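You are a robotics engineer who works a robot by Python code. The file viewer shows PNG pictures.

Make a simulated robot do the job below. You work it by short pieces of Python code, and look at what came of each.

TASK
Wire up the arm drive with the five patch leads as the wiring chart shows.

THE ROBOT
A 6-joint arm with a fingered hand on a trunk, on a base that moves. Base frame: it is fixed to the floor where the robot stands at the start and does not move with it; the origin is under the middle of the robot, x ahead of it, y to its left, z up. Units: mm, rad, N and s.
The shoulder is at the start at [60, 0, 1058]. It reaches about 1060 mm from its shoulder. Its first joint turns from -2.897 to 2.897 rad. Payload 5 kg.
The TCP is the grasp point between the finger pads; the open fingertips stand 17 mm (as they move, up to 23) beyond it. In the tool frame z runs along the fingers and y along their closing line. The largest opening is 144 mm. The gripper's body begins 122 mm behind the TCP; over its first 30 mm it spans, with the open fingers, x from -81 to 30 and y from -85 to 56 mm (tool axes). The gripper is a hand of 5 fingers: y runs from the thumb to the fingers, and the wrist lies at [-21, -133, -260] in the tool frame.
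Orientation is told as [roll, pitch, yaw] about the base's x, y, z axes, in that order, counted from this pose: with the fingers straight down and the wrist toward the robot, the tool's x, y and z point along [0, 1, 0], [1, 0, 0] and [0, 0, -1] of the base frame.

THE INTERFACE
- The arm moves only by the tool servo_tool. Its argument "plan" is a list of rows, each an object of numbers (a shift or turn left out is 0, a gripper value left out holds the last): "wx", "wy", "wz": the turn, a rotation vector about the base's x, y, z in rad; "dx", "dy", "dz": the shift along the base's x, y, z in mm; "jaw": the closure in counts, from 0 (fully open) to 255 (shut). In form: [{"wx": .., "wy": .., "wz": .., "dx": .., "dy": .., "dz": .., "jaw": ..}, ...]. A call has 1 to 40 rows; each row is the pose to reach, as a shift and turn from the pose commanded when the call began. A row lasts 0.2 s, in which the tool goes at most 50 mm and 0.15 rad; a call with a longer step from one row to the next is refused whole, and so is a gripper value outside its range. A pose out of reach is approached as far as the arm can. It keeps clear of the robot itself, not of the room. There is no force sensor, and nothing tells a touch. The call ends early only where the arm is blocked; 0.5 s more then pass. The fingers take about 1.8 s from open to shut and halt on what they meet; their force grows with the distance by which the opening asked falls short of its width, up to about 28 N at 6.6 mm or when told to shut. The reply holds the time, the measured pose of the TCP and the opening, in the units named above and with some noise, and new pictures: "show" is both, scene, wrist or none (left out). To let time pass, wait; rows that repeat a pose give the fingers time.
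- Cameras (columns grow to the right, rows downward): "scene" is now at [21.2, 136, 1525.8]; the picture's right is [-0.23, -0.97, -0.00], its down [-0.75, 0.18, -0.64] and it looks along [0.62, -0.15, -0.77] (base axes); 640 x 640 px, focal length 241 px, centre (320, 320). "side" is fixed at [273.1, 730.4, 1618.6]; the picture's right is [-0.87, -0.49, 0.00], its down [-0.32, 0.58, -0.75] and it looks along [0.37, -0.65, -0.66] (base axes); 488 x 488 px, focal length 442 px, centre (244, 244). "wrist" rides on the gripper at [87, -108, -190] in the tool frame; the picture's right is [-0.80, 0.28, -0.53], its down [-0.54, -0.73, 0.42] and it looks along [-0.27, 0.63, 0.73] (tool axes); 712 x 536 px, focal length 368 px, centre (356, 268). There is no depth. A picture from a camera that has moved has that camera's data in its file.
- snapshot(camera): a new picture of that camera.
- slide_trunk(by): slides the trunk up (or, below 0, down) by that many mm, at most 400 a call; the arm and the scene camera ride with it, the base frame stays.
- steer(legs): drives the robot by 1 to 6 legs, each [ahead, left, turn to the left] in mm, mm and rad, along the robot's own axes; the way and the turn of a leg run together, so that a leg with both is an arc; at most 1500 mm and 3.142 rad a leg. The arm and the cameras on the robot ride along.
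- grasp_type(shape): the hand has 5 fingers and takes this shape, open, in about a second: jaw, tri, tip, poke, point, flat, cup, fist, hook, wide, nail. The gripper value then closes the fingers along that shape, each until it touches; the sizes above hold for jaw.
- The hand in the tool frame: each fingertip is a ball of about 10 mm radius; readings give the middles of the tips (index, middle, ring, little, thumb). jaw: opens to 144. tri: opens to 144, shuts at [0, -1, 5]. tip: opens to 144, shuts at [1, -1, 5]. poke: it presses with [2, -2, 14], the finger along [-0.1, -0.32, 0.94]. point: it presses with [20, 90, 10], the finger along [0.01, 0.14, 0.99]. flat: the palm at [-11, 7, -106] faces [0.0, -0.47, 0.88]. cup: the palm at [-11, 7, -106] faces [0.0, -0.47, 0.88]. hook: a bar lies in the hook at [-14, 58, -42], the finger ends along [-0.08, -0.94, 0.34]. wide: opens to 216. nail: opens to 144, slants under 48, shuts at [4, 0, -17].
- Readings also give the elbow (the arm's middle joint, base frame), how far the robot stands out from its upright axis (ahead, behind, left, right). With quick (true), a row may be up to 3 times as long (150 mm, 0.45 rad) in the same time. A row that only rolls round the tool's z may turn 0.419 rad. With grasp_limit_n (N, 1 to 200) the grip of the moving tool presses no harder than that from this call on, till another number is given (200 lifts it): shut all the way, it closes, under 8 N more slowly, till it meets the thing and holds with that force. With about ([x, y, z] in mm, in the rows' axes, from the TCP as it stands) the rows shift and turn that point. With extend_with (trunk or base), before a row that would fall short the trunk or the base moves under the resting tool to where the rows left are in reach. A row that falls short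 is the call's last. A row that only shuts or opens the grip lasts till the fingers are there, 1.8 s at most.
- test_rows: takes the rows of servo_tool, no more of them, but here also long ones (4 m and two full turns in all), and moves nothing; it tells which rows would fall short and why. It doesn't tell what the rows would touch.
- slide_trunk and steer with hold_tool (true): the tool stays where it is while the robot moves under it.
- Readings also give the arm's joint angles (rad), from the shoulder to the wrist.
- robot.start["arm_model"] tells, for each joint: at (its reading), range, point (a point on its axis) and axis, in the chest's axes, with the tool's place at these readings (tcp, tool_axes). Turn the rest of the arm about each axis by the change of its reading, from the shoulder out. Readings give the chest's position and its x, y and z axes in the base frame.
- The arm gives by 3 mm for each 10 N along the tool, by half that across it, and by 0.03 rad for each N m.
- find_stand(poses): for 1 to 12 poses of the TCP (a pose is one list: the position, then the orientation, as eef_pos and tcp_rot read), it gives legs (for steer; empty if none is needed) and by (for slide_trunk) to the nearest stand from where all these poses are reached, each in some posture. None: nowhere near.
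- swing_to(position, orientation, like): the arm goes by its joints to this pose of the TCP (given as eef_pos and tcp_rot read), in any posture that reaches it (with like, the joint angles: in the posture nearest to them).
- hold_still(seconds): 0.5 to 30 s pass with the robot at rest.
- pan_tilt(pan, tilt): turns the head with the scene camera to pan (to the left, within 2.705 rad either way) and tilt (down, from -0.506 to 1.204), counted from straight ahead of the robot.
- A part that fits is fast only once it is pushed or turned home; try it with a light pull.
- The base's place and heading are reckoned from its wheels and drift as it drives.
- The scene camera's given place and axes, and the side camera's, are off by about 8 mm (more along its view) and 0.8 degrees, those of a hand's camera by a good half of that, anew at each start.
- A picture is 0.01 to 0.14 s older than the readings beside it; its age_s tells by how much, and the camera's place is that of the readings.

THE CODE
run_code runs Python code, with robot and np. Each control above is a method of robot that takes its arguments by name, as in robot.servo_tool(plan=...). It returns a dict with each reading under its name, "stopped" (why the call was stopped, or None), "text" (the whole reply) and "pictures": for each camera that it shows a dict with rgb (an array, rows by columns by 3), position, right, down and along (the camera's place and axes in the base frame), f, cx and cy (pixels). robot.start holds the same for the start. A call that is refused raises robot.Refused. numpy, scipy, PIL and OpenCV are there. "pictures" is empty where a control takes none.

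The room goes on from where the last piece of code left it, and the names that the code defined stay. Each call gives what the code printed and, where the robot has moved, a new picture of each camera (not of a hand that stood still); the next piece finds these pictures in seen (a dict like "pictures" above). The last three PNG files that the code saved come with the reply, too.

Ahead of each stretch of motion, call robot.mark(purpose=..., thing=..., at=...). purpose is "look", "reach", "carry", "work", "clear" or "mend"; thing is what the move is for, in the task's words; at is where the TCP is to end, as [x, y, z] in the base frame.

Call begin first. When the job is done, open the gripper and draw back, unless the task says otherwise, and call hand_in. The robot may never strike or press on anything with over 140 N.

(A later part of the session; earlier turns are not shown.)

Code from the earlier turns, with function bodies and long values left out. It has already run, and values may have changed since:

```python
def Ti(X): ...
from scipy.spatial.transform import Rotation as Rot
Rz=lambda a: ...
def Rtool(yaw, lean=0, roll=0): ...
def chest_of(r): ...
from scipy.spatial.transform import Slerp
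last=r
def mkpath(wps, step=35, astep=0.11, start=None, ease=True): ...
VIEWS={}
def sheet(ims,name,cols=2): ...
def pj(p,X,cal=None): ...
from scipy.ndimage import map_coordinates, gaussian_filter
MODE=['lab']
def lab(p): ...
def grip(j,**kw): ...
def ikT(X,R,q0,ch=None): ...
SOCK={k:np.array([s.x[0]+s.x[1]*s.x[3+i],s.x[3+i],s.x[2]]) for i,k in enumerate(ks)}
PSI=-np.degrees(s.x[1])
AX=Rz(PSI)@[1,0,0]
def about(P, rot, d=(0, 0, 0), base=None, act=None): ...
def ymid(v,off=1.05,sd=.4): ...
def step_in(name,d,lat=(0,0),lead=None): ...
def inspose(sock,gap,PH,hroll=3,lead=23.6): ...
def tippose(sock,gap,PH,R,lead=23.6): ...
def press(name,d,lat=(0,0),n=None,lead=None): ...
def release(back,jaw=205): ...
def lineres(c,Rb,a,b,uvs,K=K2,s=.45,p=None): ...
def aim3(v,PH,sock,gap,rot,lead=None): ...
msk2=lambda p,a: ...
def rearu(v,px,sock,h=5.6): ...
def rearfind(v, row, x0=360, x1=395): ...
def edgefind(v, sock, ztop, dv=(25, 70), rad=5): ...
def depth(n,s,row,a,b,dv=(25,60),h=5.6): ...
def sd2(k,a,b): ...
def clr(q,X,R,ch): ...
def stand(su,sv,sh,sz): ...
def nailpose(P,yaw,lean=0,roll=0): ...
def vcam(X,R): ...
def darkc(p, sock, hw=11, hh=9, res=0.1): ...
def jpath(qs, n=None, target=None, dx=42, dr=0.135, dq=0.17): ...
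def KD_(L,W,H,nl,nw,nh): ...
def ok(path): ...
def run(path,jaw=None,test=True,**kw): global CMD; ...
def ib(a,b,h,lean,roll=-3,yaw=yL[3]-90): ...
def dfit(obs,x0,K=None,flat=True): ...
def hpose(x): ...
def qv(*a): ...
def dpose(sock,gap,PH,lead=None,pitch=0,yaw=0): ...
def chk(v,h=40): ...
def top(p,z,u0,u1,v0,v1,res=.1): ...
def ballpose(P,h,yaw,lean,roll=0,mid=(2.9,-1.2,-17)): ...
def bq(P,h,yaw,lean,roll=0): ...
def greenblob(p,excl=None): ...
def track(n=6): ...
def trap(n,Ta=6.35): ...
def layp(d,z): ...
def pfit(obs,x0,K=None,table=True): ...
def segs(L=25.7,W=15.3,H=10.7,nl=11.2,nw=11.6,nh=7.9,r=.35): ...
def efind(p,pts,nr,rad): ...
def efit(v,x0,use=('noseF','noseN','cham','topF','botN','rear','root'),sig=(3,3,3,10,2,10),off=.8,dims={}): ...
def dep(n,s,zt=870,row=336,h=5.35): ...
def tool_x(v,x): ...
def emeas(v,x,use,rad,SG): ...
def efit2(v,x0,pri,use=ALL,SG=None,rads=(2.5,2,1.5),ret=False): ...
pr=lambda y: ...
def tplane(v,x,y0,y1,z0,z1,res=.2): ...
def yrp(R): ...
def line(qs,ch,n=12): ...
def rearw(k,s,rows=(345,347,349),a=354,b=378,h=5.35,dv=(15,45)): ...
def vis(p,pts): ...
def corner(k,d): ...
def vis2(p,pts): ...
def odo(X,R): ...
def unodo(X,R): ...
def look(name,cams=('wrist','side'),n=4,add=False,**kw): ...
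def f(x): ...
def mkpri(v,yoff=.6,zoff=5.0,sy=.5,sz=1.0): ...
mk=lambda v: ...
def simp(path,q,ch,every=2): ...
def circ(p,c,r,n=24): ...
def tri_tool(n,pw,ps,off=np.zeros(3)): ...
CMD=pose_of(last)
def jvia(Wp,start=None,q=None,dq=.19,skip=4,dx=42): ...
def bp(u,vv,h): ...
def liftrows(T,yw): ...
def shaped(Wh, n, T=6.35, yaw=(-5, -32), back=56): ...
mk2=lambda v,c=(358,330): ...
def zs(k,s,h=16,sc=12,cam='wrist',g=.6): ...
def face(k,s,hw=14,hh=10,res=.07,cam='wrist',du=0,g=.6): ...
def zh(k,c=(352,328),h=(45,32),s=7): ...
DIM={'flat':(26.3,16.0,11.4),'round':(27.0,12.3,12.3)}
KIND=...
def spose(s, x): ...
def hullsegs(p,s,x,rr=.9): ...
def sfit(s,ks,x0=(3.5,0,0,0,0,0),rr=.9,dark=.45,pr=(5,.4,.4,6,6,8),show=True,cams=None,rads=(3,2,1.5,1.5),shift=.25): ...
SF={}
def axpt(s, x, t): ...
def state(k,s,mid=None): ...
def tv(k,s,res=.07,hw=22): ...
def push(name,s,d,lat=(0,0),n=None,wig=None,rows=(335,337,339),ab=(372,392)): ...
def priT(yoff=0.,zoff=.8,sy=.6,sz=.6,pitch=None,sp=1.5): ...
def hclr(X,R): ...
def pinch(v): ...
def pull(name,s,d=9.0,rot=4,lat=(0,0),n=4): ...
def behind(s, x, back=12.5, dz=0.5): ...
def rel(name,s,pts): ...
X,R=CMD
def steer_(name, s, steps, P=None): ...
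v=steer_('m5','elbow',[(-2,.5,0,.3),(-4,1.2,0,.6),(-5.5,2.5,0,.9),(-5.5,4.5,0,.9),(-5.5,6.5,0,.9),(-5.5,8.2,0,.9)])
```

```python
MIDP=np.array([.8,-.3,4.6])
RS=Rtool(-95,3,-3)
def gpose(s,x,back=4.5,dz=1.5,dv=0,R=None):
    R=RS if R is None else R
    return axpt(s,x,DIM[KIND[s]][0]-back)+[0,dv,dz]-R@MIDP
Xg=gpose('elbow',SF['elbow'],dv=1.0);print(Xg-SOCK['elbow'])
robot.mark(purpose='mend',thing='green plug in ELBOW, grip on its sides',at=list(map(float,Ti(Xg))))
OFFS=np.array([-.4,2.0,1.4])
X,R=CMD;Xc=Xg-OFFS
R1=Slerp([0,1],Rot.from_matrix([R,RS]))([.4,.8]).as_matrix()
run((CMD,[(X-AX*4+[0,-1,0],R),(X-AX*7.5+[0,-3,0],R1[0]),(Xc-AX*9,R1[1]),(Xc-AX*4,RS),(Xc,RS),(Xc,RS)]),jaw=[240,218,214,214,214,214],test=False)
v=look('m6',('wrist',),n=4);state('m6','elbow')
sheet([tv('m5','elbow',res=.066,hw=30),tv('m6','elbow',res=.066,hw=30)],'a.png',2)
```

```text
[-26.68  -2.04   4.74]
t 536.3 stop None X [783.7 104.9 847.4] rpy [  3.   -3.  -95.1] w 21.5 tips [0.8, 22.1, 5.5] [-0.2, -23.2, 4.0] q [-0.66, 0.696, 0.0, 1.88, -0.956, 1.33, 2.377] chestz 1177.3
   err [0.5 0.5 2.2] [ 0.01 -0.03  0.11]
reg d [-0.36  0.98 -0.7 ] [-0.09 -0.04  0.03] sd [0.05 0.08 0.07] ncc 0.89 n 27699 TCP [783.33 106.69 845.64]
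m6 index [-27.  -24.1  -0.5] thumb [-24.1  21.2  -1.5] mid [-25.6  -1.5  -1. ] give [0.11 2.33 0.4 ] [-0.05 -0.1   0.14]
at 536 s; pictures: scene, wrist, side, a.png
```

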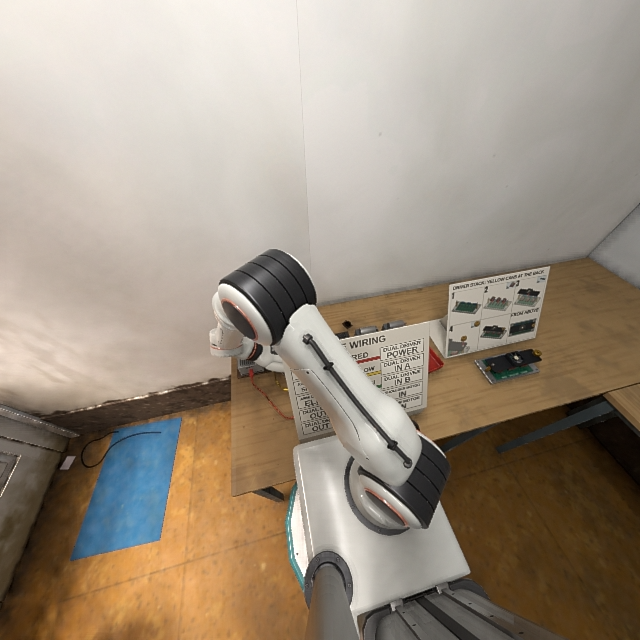

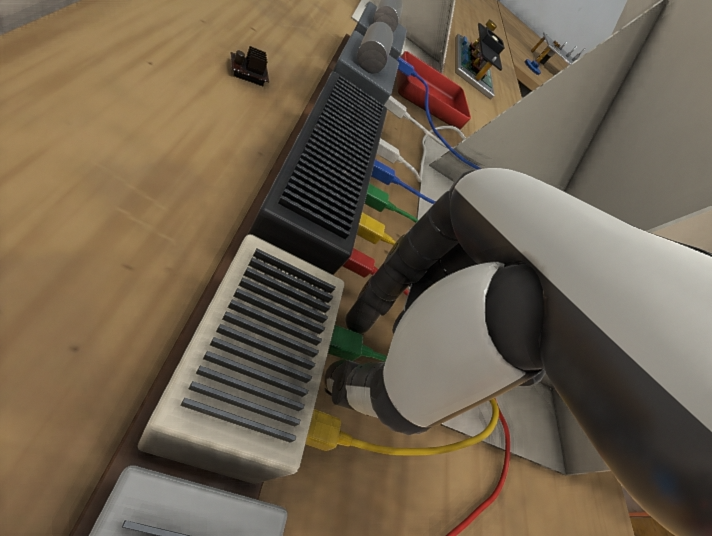

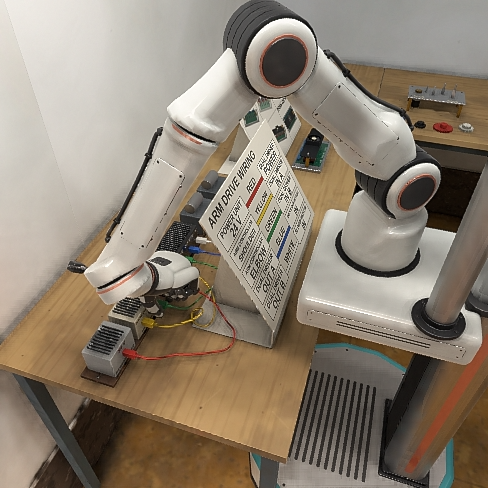

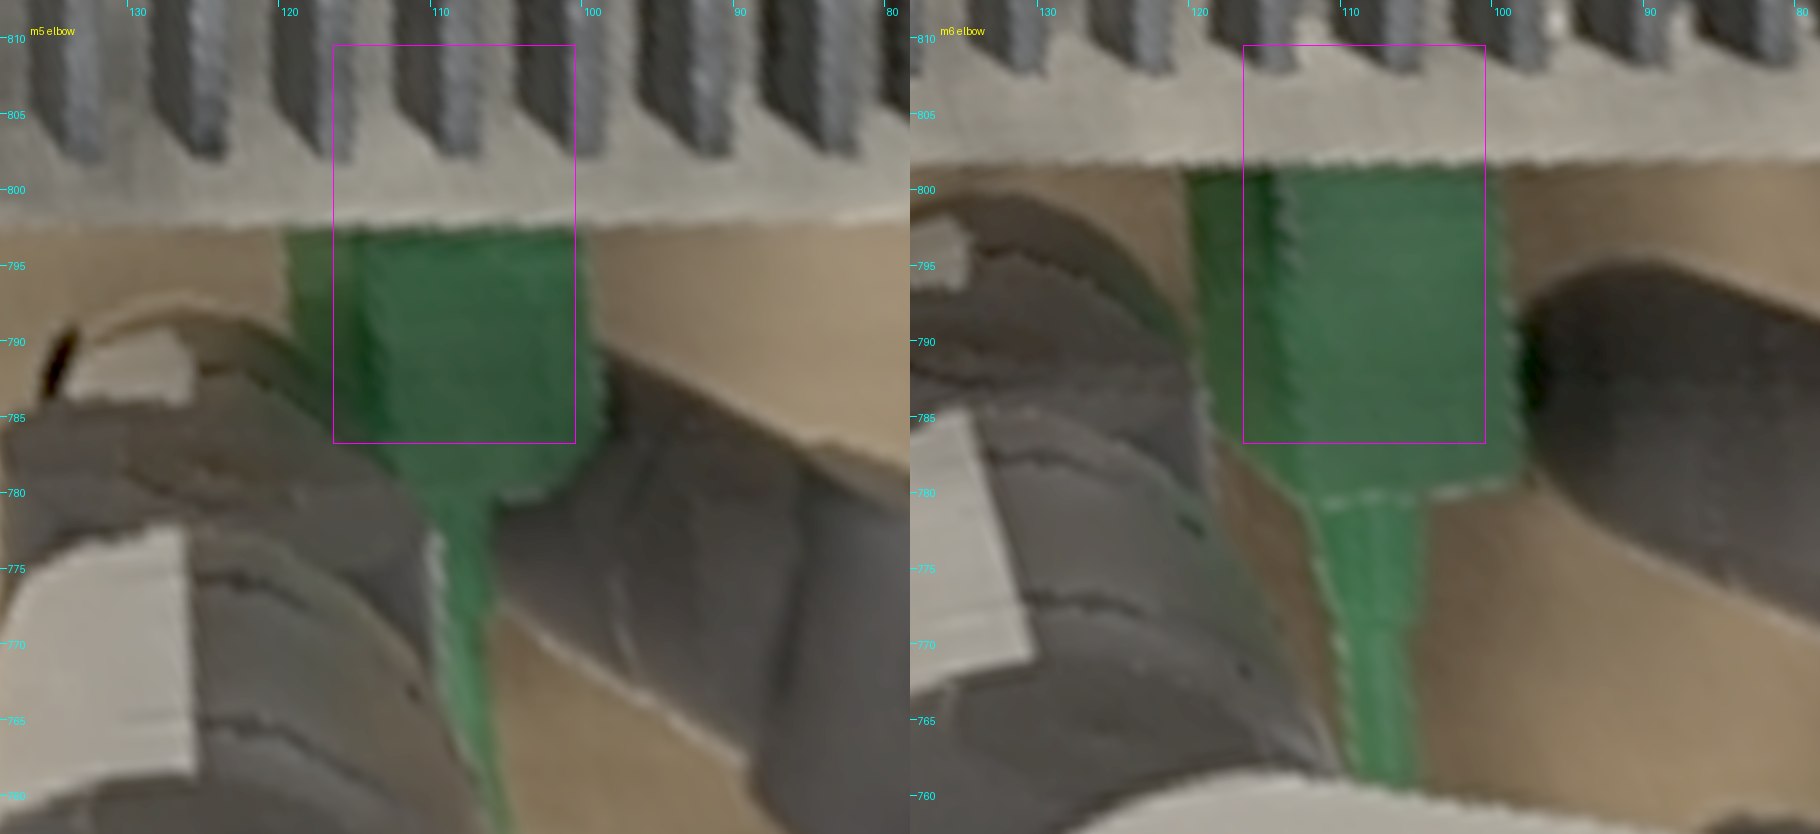

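```python
X,R=CMD
run((CMD,[(X+[1.6,0,1.2],R)]*2),jaw=[218,235],test=False)
grip(255)
v=look('m7',('wrist',),n=4);state('m7','elbow')
sheet([tv('m6','elbow',res=.066,hw=30),tv('m7','elbow',res=.066,hw=30)],'a.png',2)
```

```text
t 537.6 stop None X [784.1 105.2 847.7] rpy [  2.8  -3.  -95.2] w 14.4 tips [1.4, 15.3, 4.8] [-1.0, -16.0, 3.4] q [-0.656, 0.698, 0.0, 1.874, -0.956, 1.337, 2.368] chestz 1177.3
   err [-0.7  0.9  1.3] [ 0.03  0.19 -0.02]
t 538.3 stop None X [783.8 105.1 848. ] rpy [  2.9  -3.  -95.1] w 13.0 tips [1.3, 13.9, 5.8] [-0.7, -15.7, 4.4] q [-0.656, 0.696, 0.0, 1.874, -0.956, 1.337, 2.367] chestz 1177.3
   err [-1.   0.7  1.6] [-0.03  0.09  0.04]
reg d [ 0.13  1.56 -0.75] [-0.08  0.02 -0.02] sd [0.05 0.08 0.07] ncc 0.89 n 27894 TCP [784.59 106.6  846.96]
m7 index [-24.6 -16.1   0.1] thumb [-24.   13.6  -0.2] mid [-24.3  -1.2  -0.1] give [-0.23  2.24  0.53] [-0.08  0.13 -0.05]
at 538 s; pictures: scene, wrist, side, a.png
```

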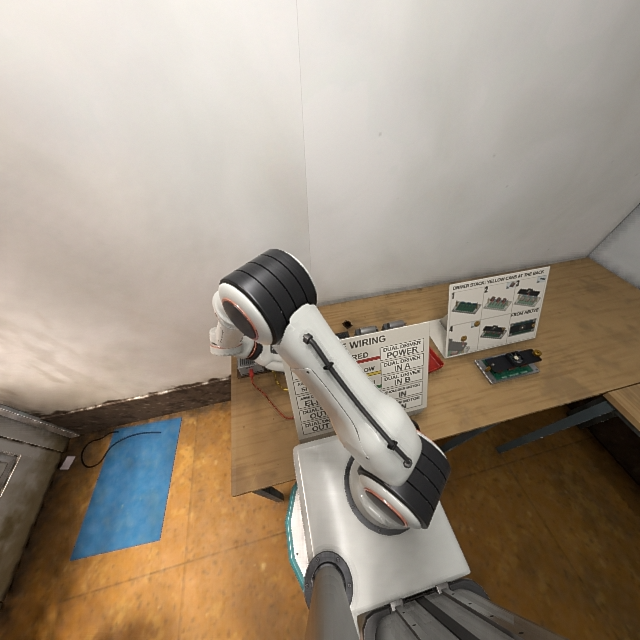

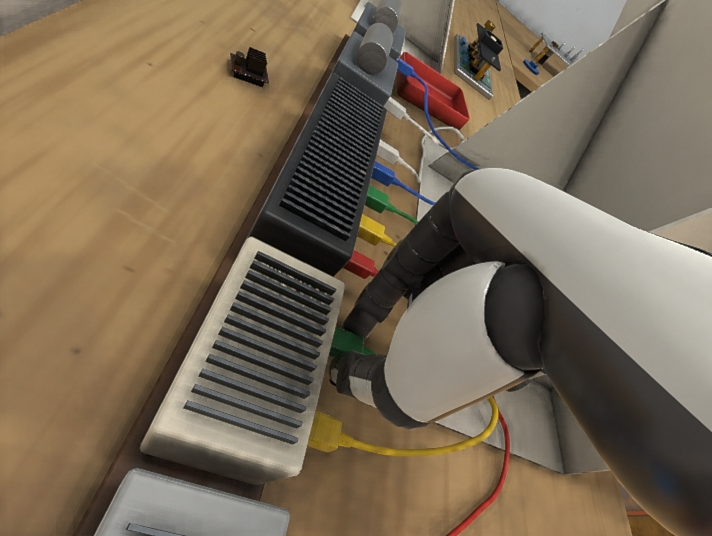

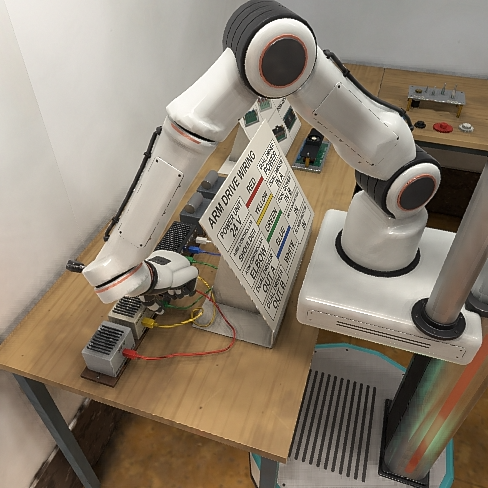

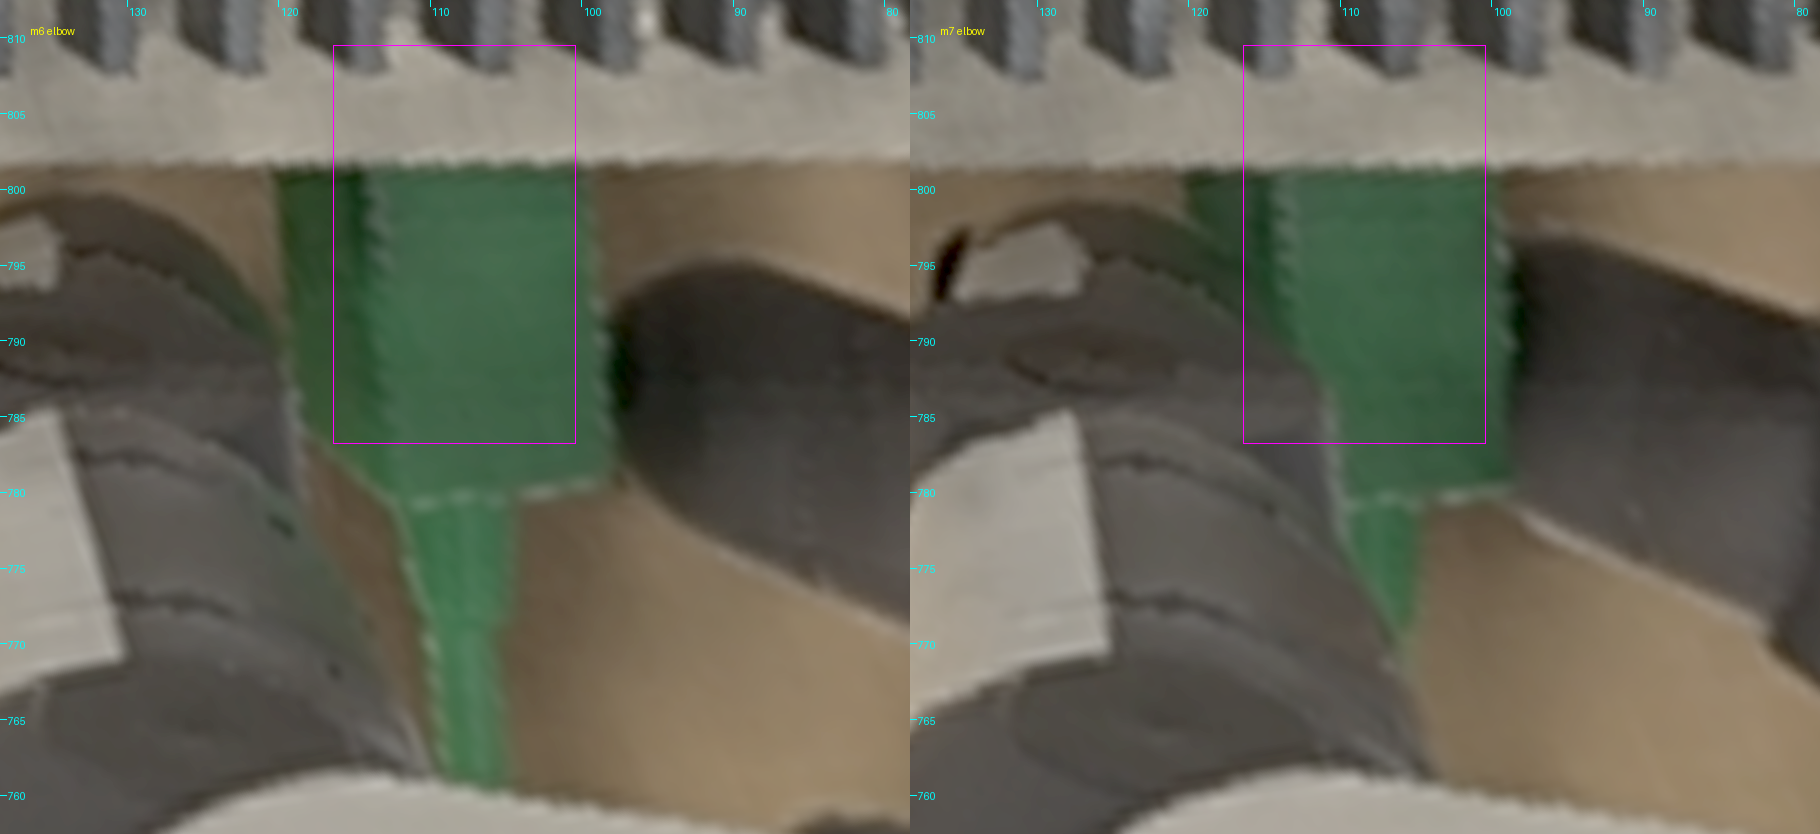

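```python
robot.mark(purpose='work',thing='green plug home in ELBOW',at=list(map(float,Ti(SOCK['elbow']-AX*20-RS@MIDP))))
v=steer_('m8','elbow',[(-2.5,.5,0,.3),(-5,1.5,0,.6),(-6,3.5,-.2,.8),(-7,5.5,-.4,.8),(-7,7.5,-.4,.8),(-7,8.5,-.4,2.0),(-7,9,.4,.8),(-7,9,-.4,-.5),(-7,9,-1.0,.8),(-7,9,-.4,.8)])
rearw('m8','elbow',rows=(346,347,348),a=358,b=378,h=5.7,dv=(20,45))
sheet([tv('m7','elbow',res=.066,hw=30),tv('m8','elbow',res=.066,hw=30)],'a.png',2)
```

```text
t 540.5 stop None X [790.1 107.7 847.2] rpy [   2.6   -3.3 -102.2] w 12.4 tips [1.8, 15.1, 4.4] [-2.2, -15.2, 3.4] q [-0.634, 0.74, 0.0, 1.791, -0.915, 1.424, 2.361] chestz 1177.7
   err [-3.7  0.1 -0. ] [-0.19  0.42 -0.02]
reg d [-0.11  1.87 -0.13] [-0.05 -0.01  0.02] sd [0.05 0.08 0.07] ncc 0.88 n 25731 TCP [790.09 109.2  847.19]
m8 index [-20.7 -14.6   1.9] thumb [-18.3  15.9   0.9] mid [-19.5   0.6   1.4] give [-3.72  1.61 -0.04] [-0.29  0.41 -0.01]
m8 rear [24.89, 29.12, 26.29] TCP [-19.41   0.8    5.29] give [-3.72  1.61 -0.04] edge (0.41, 0.42)
at 541 s; pictures: scene, wrist, side, a.png
```

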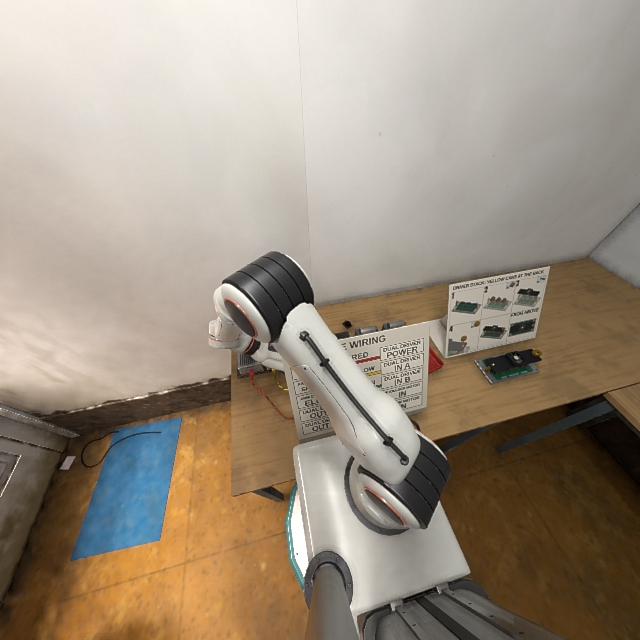

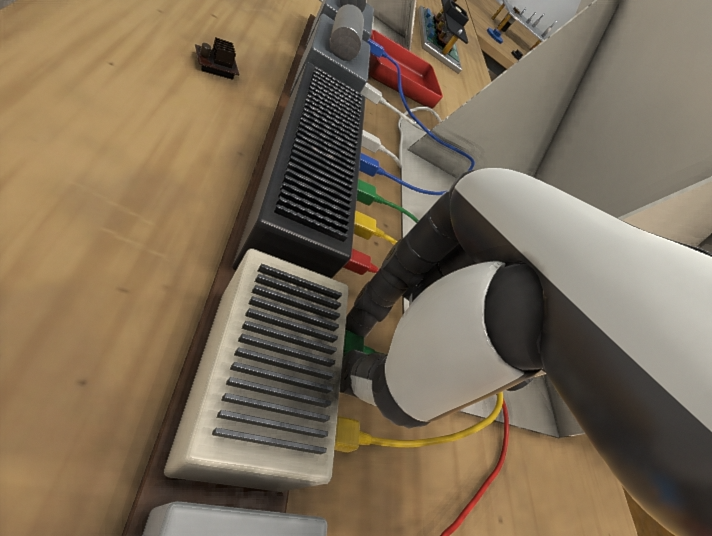

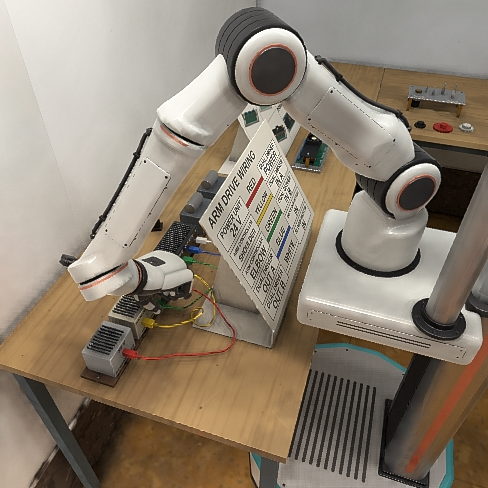

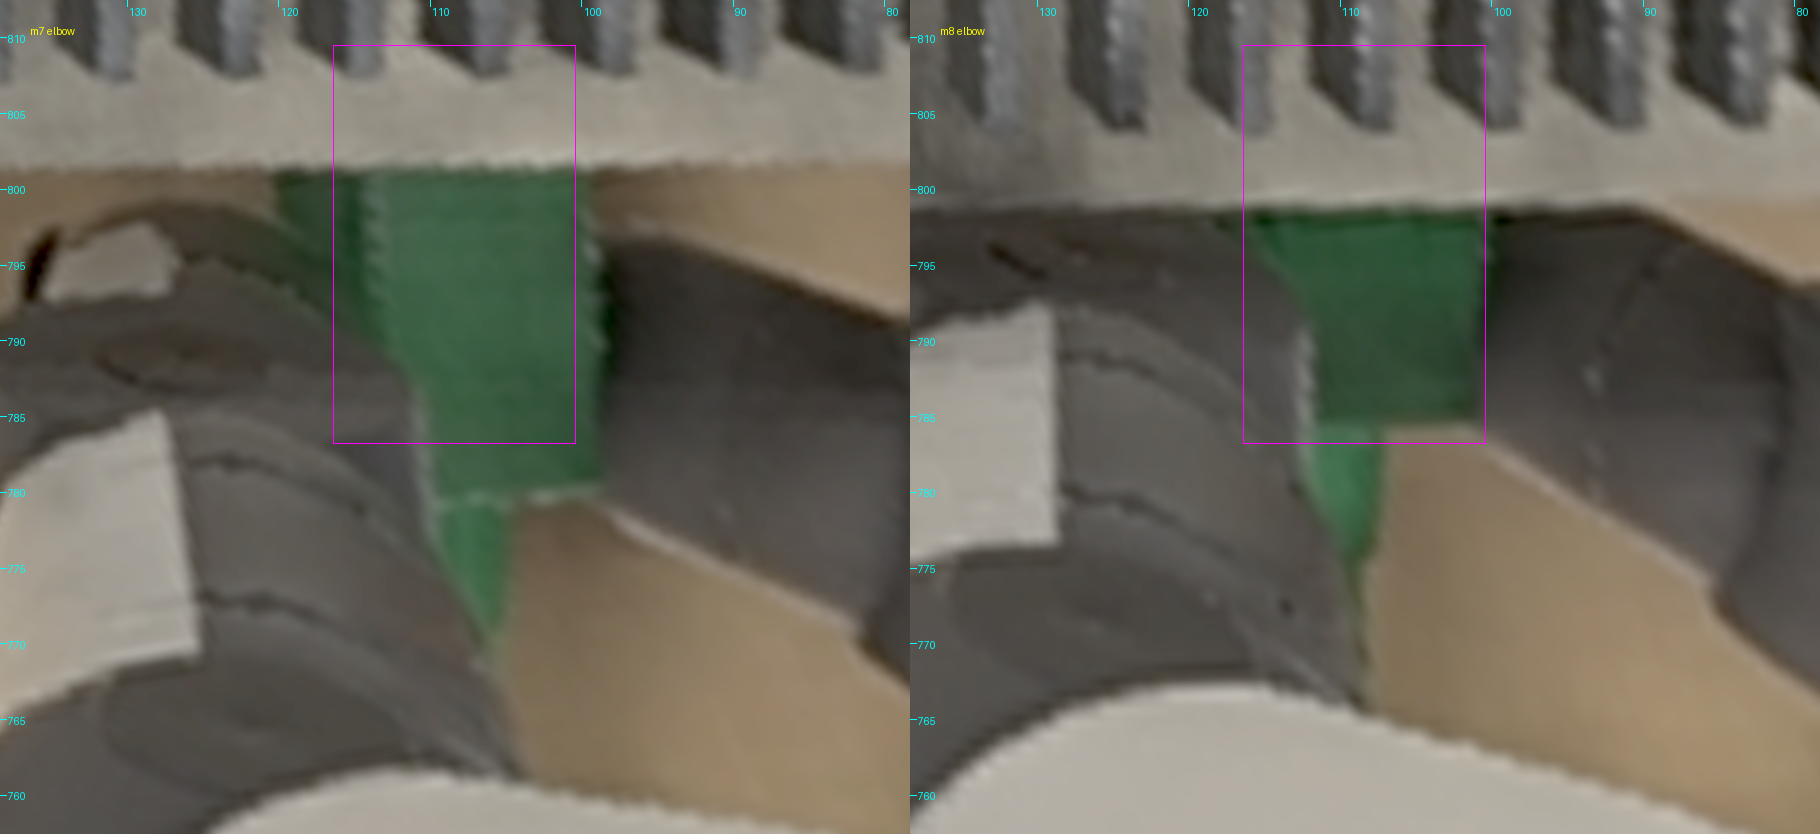

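```python
def rearm(k,s,dv=(-6,-2.5),lo=21,hi=36):
    # rear edge of the plug's top, from the rectified view, right of the sleeve
    p=VIEWS[k]['wrist'];S=SOCK[s];h=DIM[KIND[s]][2]/2;MODE[0]='chroma';L=lab(p);t=np.arange(lo,hi,.1);r=[]
    for b in np.linspace(*dv,8):
        q=pj(p,S-t[:,None]*AX+[0,b,h])-.5;pr=np.stack([map_coordinates(L[...,c],[q[:,1],q[:,0]],order=1) for c in range(3)],-1)
        g=np.linalg.norm(pr[14:]-pr[:-14],axis=1);i=g.argmax();w_=np.clip(g-.7*g[i],0,None)*(np.abs(np.arange(len(g))-i)<14);r.append((w_*t[7:-7]).sum()/w_.sum())
    print(k,s,'rear',np.median(r).round(2),'+-',np.std(r).round(2));return np.median(r)
v=push('m9','elbow',2.4,(0.1,0),n=2)
for k in ('m7','m8','m9'): rearm(k,'elbow',(-6.5,-4) if k=='m7' else (-6,-3))
rearm('m9','shoulder',(-6.5,-4.5));rearm('l7','shoulder',(-6.5,-3));rearm('m1','power',(-4.5,-1));rearm('l1','psu',(-4.5,-3.5));rearm('k17','psu',(-4.5,-2));rearm('l18','power',(-5,-2))
sheet([tv('m8','elbow',res=.066,hw=30),tv('m9','elbow',res=.066,hw=30)],'a.png',2)
```

```text
t 541.0 stop None X [790.3 107.7 847.2] rpy [   2.6   -3.3 -102.1] w 12.4 tips [1.8, 15.1, 4.4] [-2.2, -15.2, 3.4] q [-0.634, 0.742, 0.0, 1.787, -0.915, 1.426, 2.358] chestz 1177.7
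   err [-5.9 -0.  -0. ] [-0.23  0.48  0.03]
reg d [-0.43  1.49 -0.13] [-0.08 -0.02 -0.08] sd [0.05 0.08 0.07] ncc 0.88 n 25736 TCP [790.26 109.23 847.21]
m9 index [-20.5 -14.6   1.9] thumb [-18.1  15.9   0.9] mid [-19.3   0.7   1.4] give [-5.95  1.52 -0.03] [-0.3   0.48 -0.04]
m7 elbow rear 29.56 +- 0.02
m8 elbow rear 24.66 +- 0.05
m9 elbow rear 24.83 +- 0.08
m9 shoulder rear 25.13 +- 0.54
l7 shoulder rear 24.73 +- 0.09
m1 power rear 26.47 +- 0.07
l1 psu rear 26.85 +- 0.19
k17 psu rear 26.49 +- 0.16
l18 power rear 25.95 +- 0.04
at 541 s; pictures: scene, wrist, side, a.png
```

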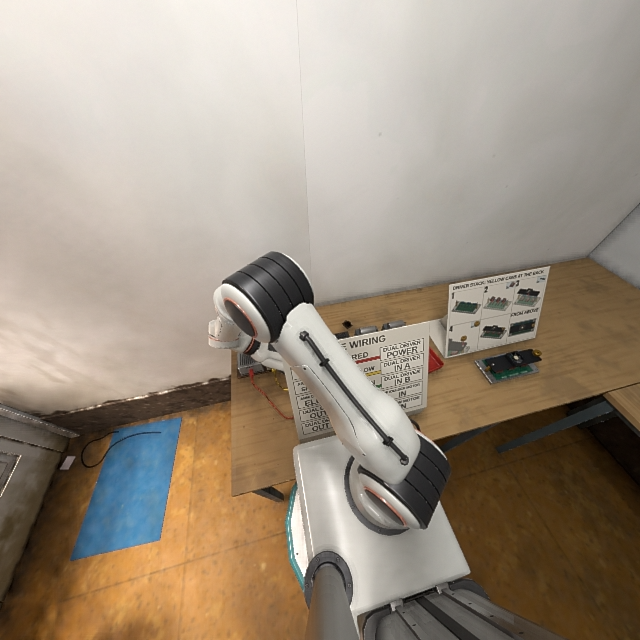

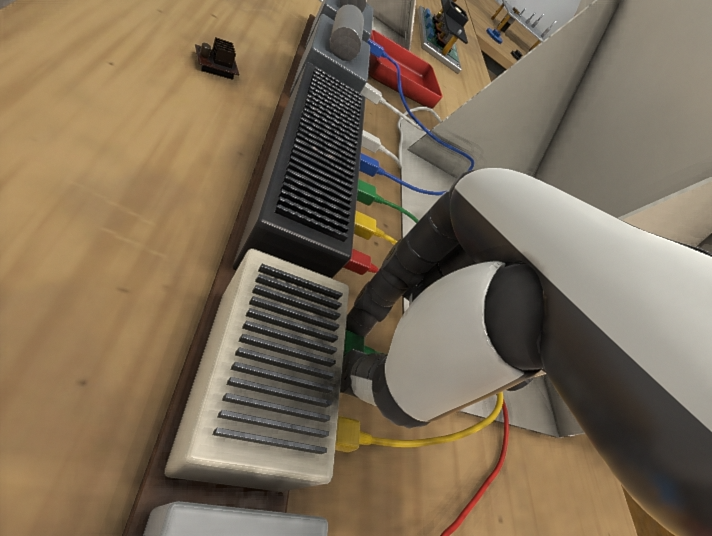

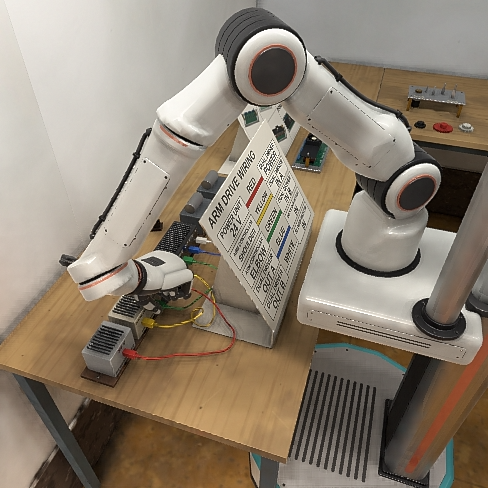

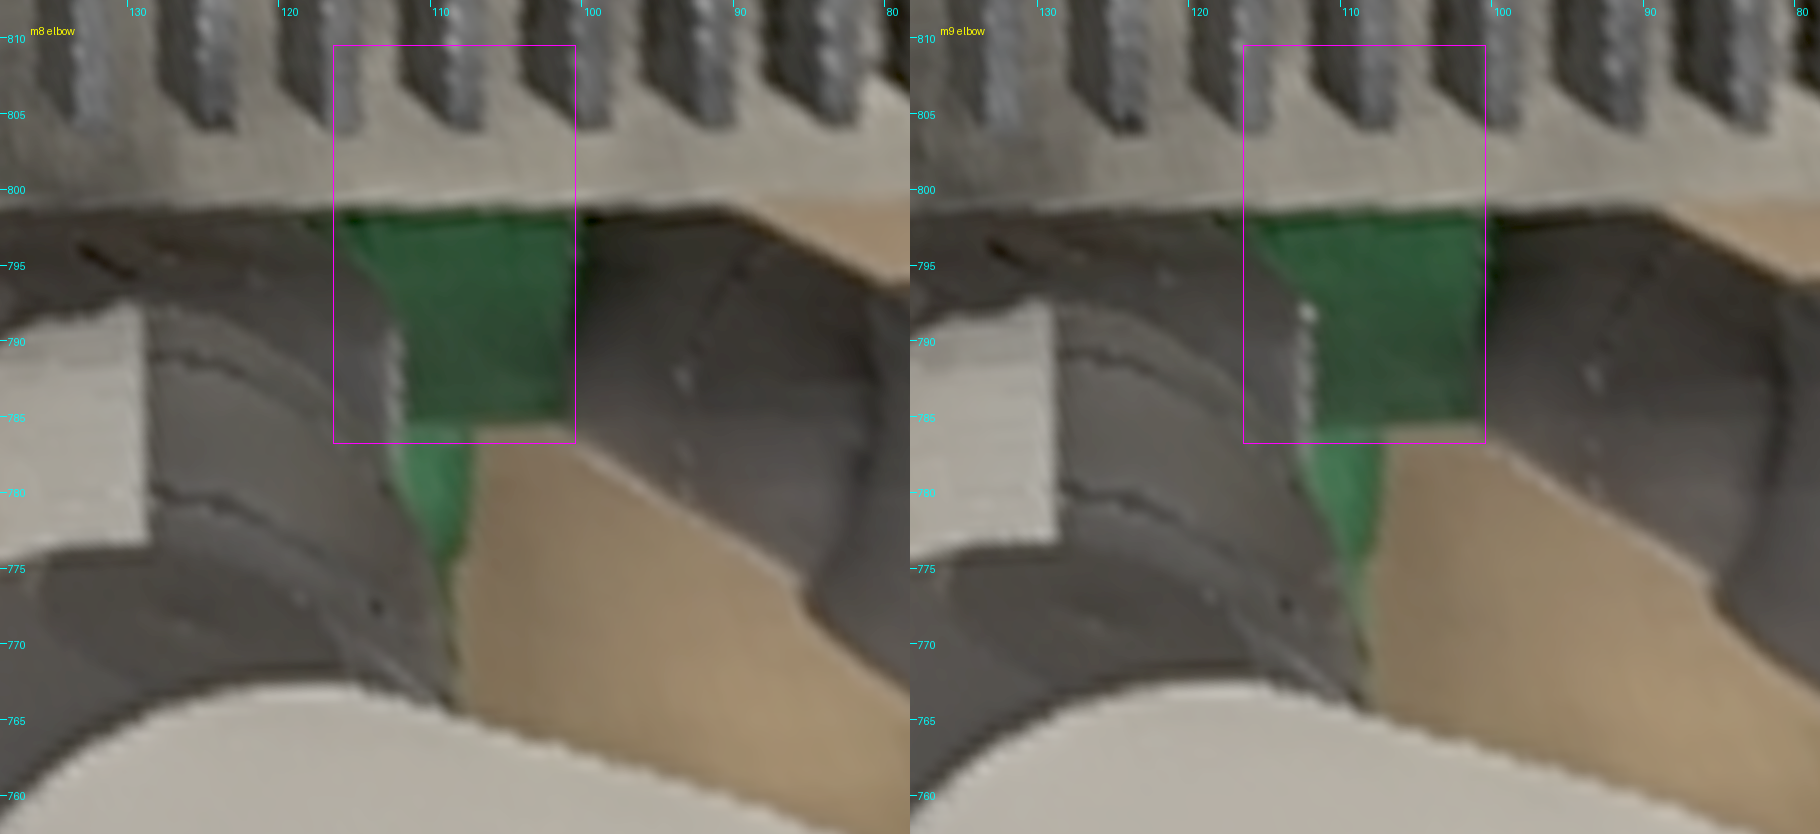

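```python
v=pull('m10','elbow',7.8,3,(-.3,0));rearm('m10','elbow',(-6,-3))
DIM['flat']=(25.2,15.6,11.2);DIM['round']=(26.5,12.2,12.2)
sheet([tv(k,s,res=.1,hw=22) for k in ('l11','m1','m6','k9') for s in ('inA','inB','outA','outB')],'a.png',4)
```

```text
t 542.1 stop None X [788.1 107.3 847.4] rpy [  3.3  -3.2 -99.1] w 10.7 tips [0.5, 15.2, 4.4] [1.3, -16.0, 4.3] q [-0.649, 0.721, 0.0, 1.826, -0.934, 1.388, 2.37] chestz 1178.5
   err [-0.3 -0.   0.2] [-0.25 -0.22  0.05]
reg d [ 0.16  1.63 -0.78] [ 0.    0.15 -0.39] sd [0.05 0.08 0.07] ncc 0.89 n 26955 TCP [788.87 109.61 847.47]
m10 index [-22.5 -14.1   2.1] thumb [-16.5  16.5   0.4] mid [-19.5   1.2   1.3] give [0.47 2.27 0.23] [-0.24  0.05 -0.34]
m10 elbow rear 25.04 +- 0.1
at 542 s; pictures: scene, wrist, side
```

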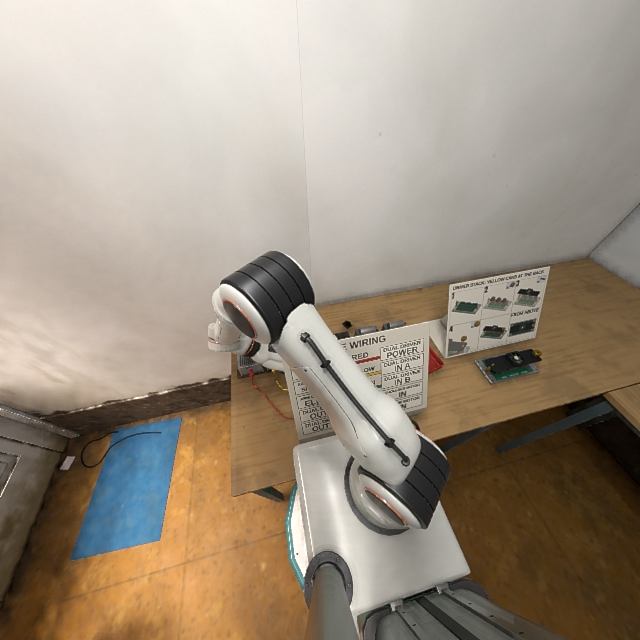

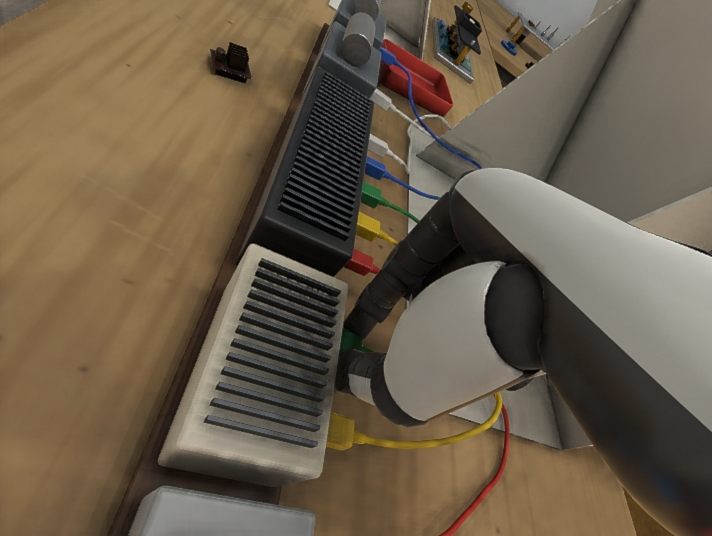

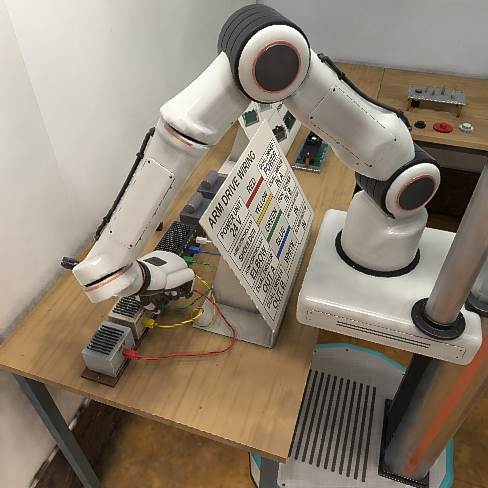

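```python
sheet([tv(k,s,res=.11,hw=24) for k in ('l11','m6','k9') for s in ('inA','inB','outA','outB')],'a.png',4)
```

```text
at 542 s; pictures: a.png
```

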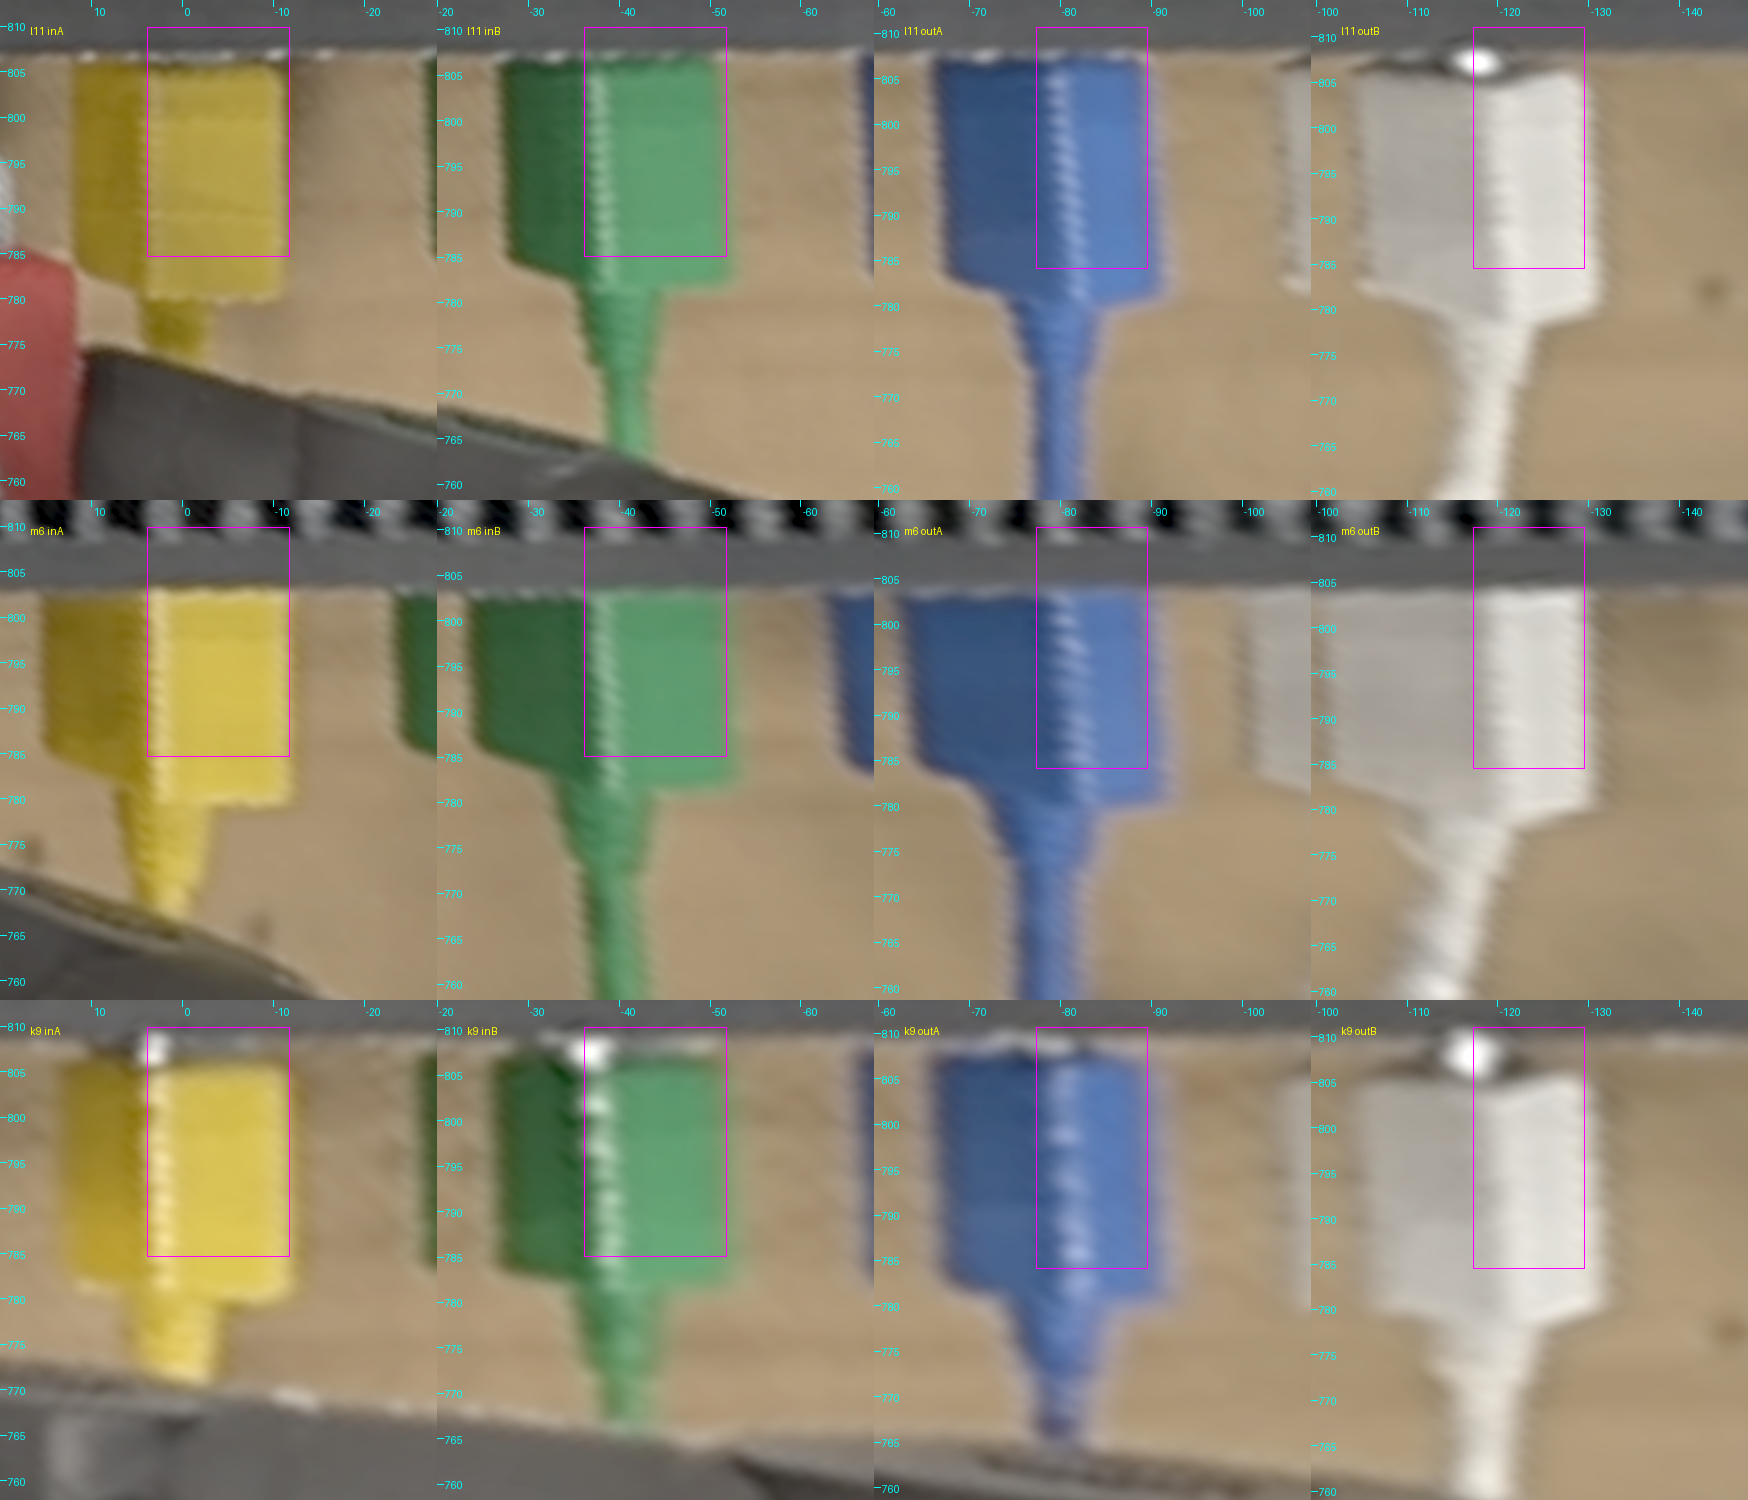

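```python
RS=Rtool(-96,1,-4.5)
def ball2tcp(s,d,R=None): return SOCK[s]+AX*d[0]+Rz(PSI)[:,1]*d[1]+[0,0,d[2]]-(RS if R is None else R)@MIDP
def hop(name,s0,s,what0,what,dv,dz,rear,jaw_rel=226,jaw=224,off=(-.3,2.0,.8),rel_d=(0.3,0,0.2)):
    global v
    off=np.array(off);Xe=ball2tcp(s,(-rear-1.0,dv,dz))
    robot.mark(purpose='clear',thing=what0,at=list(map(float,Ti(v['tp'][0]+[-8,0,18]))))
    X,R=CMD;X=X+rel_d
    run((CMD,[(X,R)]*3),jaw=[jaw_rel]*3,test=False)
    robot.mark(purpose='reach',thing=what,at=list(map(float,Ti(ball2tcp(s,(-rear+5,dv,dz))))))
    v0=SOCK[s0][1]-SOCK[s][1];Rm=Slerp([0,1],Rot.from_matrix([R,RS]))([.35]).as_matrix()[0]
    W=[(X+[-5,0,7],R),(ball2tcp(s0,(-27,-2*np.sign(v0),20),Rm)-off,Rm),(ball2tcp(s,(-rear,dv+3*np.sign(v0),20))-off,RS),(ball2tcp(s,(-rear-4,dv,dz+6))-off,RS),(Xe-off,RS)]
    path=mkpath(W,step=13,start=CMD);ch=chest_of(last);q=np.array(last['joint angles']);m=[]
    for Xp,Rp in path[1]: q,e=ikT(Xp,Rp,q,ch);c=clr(q,Xp,Rp,ch);m.append((c['chart1'][1],c['chart1'][2],hclr(Xp,Rp)))
    m=np.min(m,0);print('clear',m);assert m[0]>=62 and m[2]>18
    n=len(path[1]);run(path,jaw=[jaw_rel if i<2 else jaw for i in range(n)])
    v=look(name,('wrist',),n=5);state(name,s);return v
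v=hop('n1','elbow','inA','green plug in ELBOW','yellow plug in IN A, to press it home',0,3,29.7,jaw_rel=218,jaw=224)
sheet([tv('n1','inA',res=.06,hw=48)],'a.png',1)
```

```text
t 544.0 stop None X [788.4 107.1 847.5] rpy [  3.2  -3.3 -99.5] w 21.2 tips [1.9, 20.5, 5.4] [-0.8, -22.4, 4.1] q [-0.648, 0.724, 0.0, 1.82, -0.934, 1.393, 2.37] chestz 1178.5
   err [-0.3 -0.2  0.1] [-0.29 -0.1  -0.3 ]
clear [74 91 38]
test: every row is in reach
t 547.2 stop None X [776.   -6.8 850.5] rpy [  0.9  -4.2 -96.1] w 20.0 tips [1.9, 20.5, 5.4] [-0.8, -10.8, 1.0] q [-0.468, 0.607, 0.0, 2.054, -1.04, 1.22, 2.358] chestz 1177.5
   err [-2.7 -0.7  1.7] [ 0.32  0.05 -0.01]
reg d [-0.44  0.75 -0.83] [-0.29 -0.04 -0.12] sd [0.05 0.09 0.18] ncc 0.91 n 24667 TCP [776.15  -5.62 849.33]
n1 index [-34.  -22.7   3.6] thumb [-33.4   9.    5.5] mid [-33.7  -6.8   4.5] give [-2.47  0.44  0.54] [-0.07  0.07 -0.13]
at 548 s; pictures: scene, wrist, side, a.png
```

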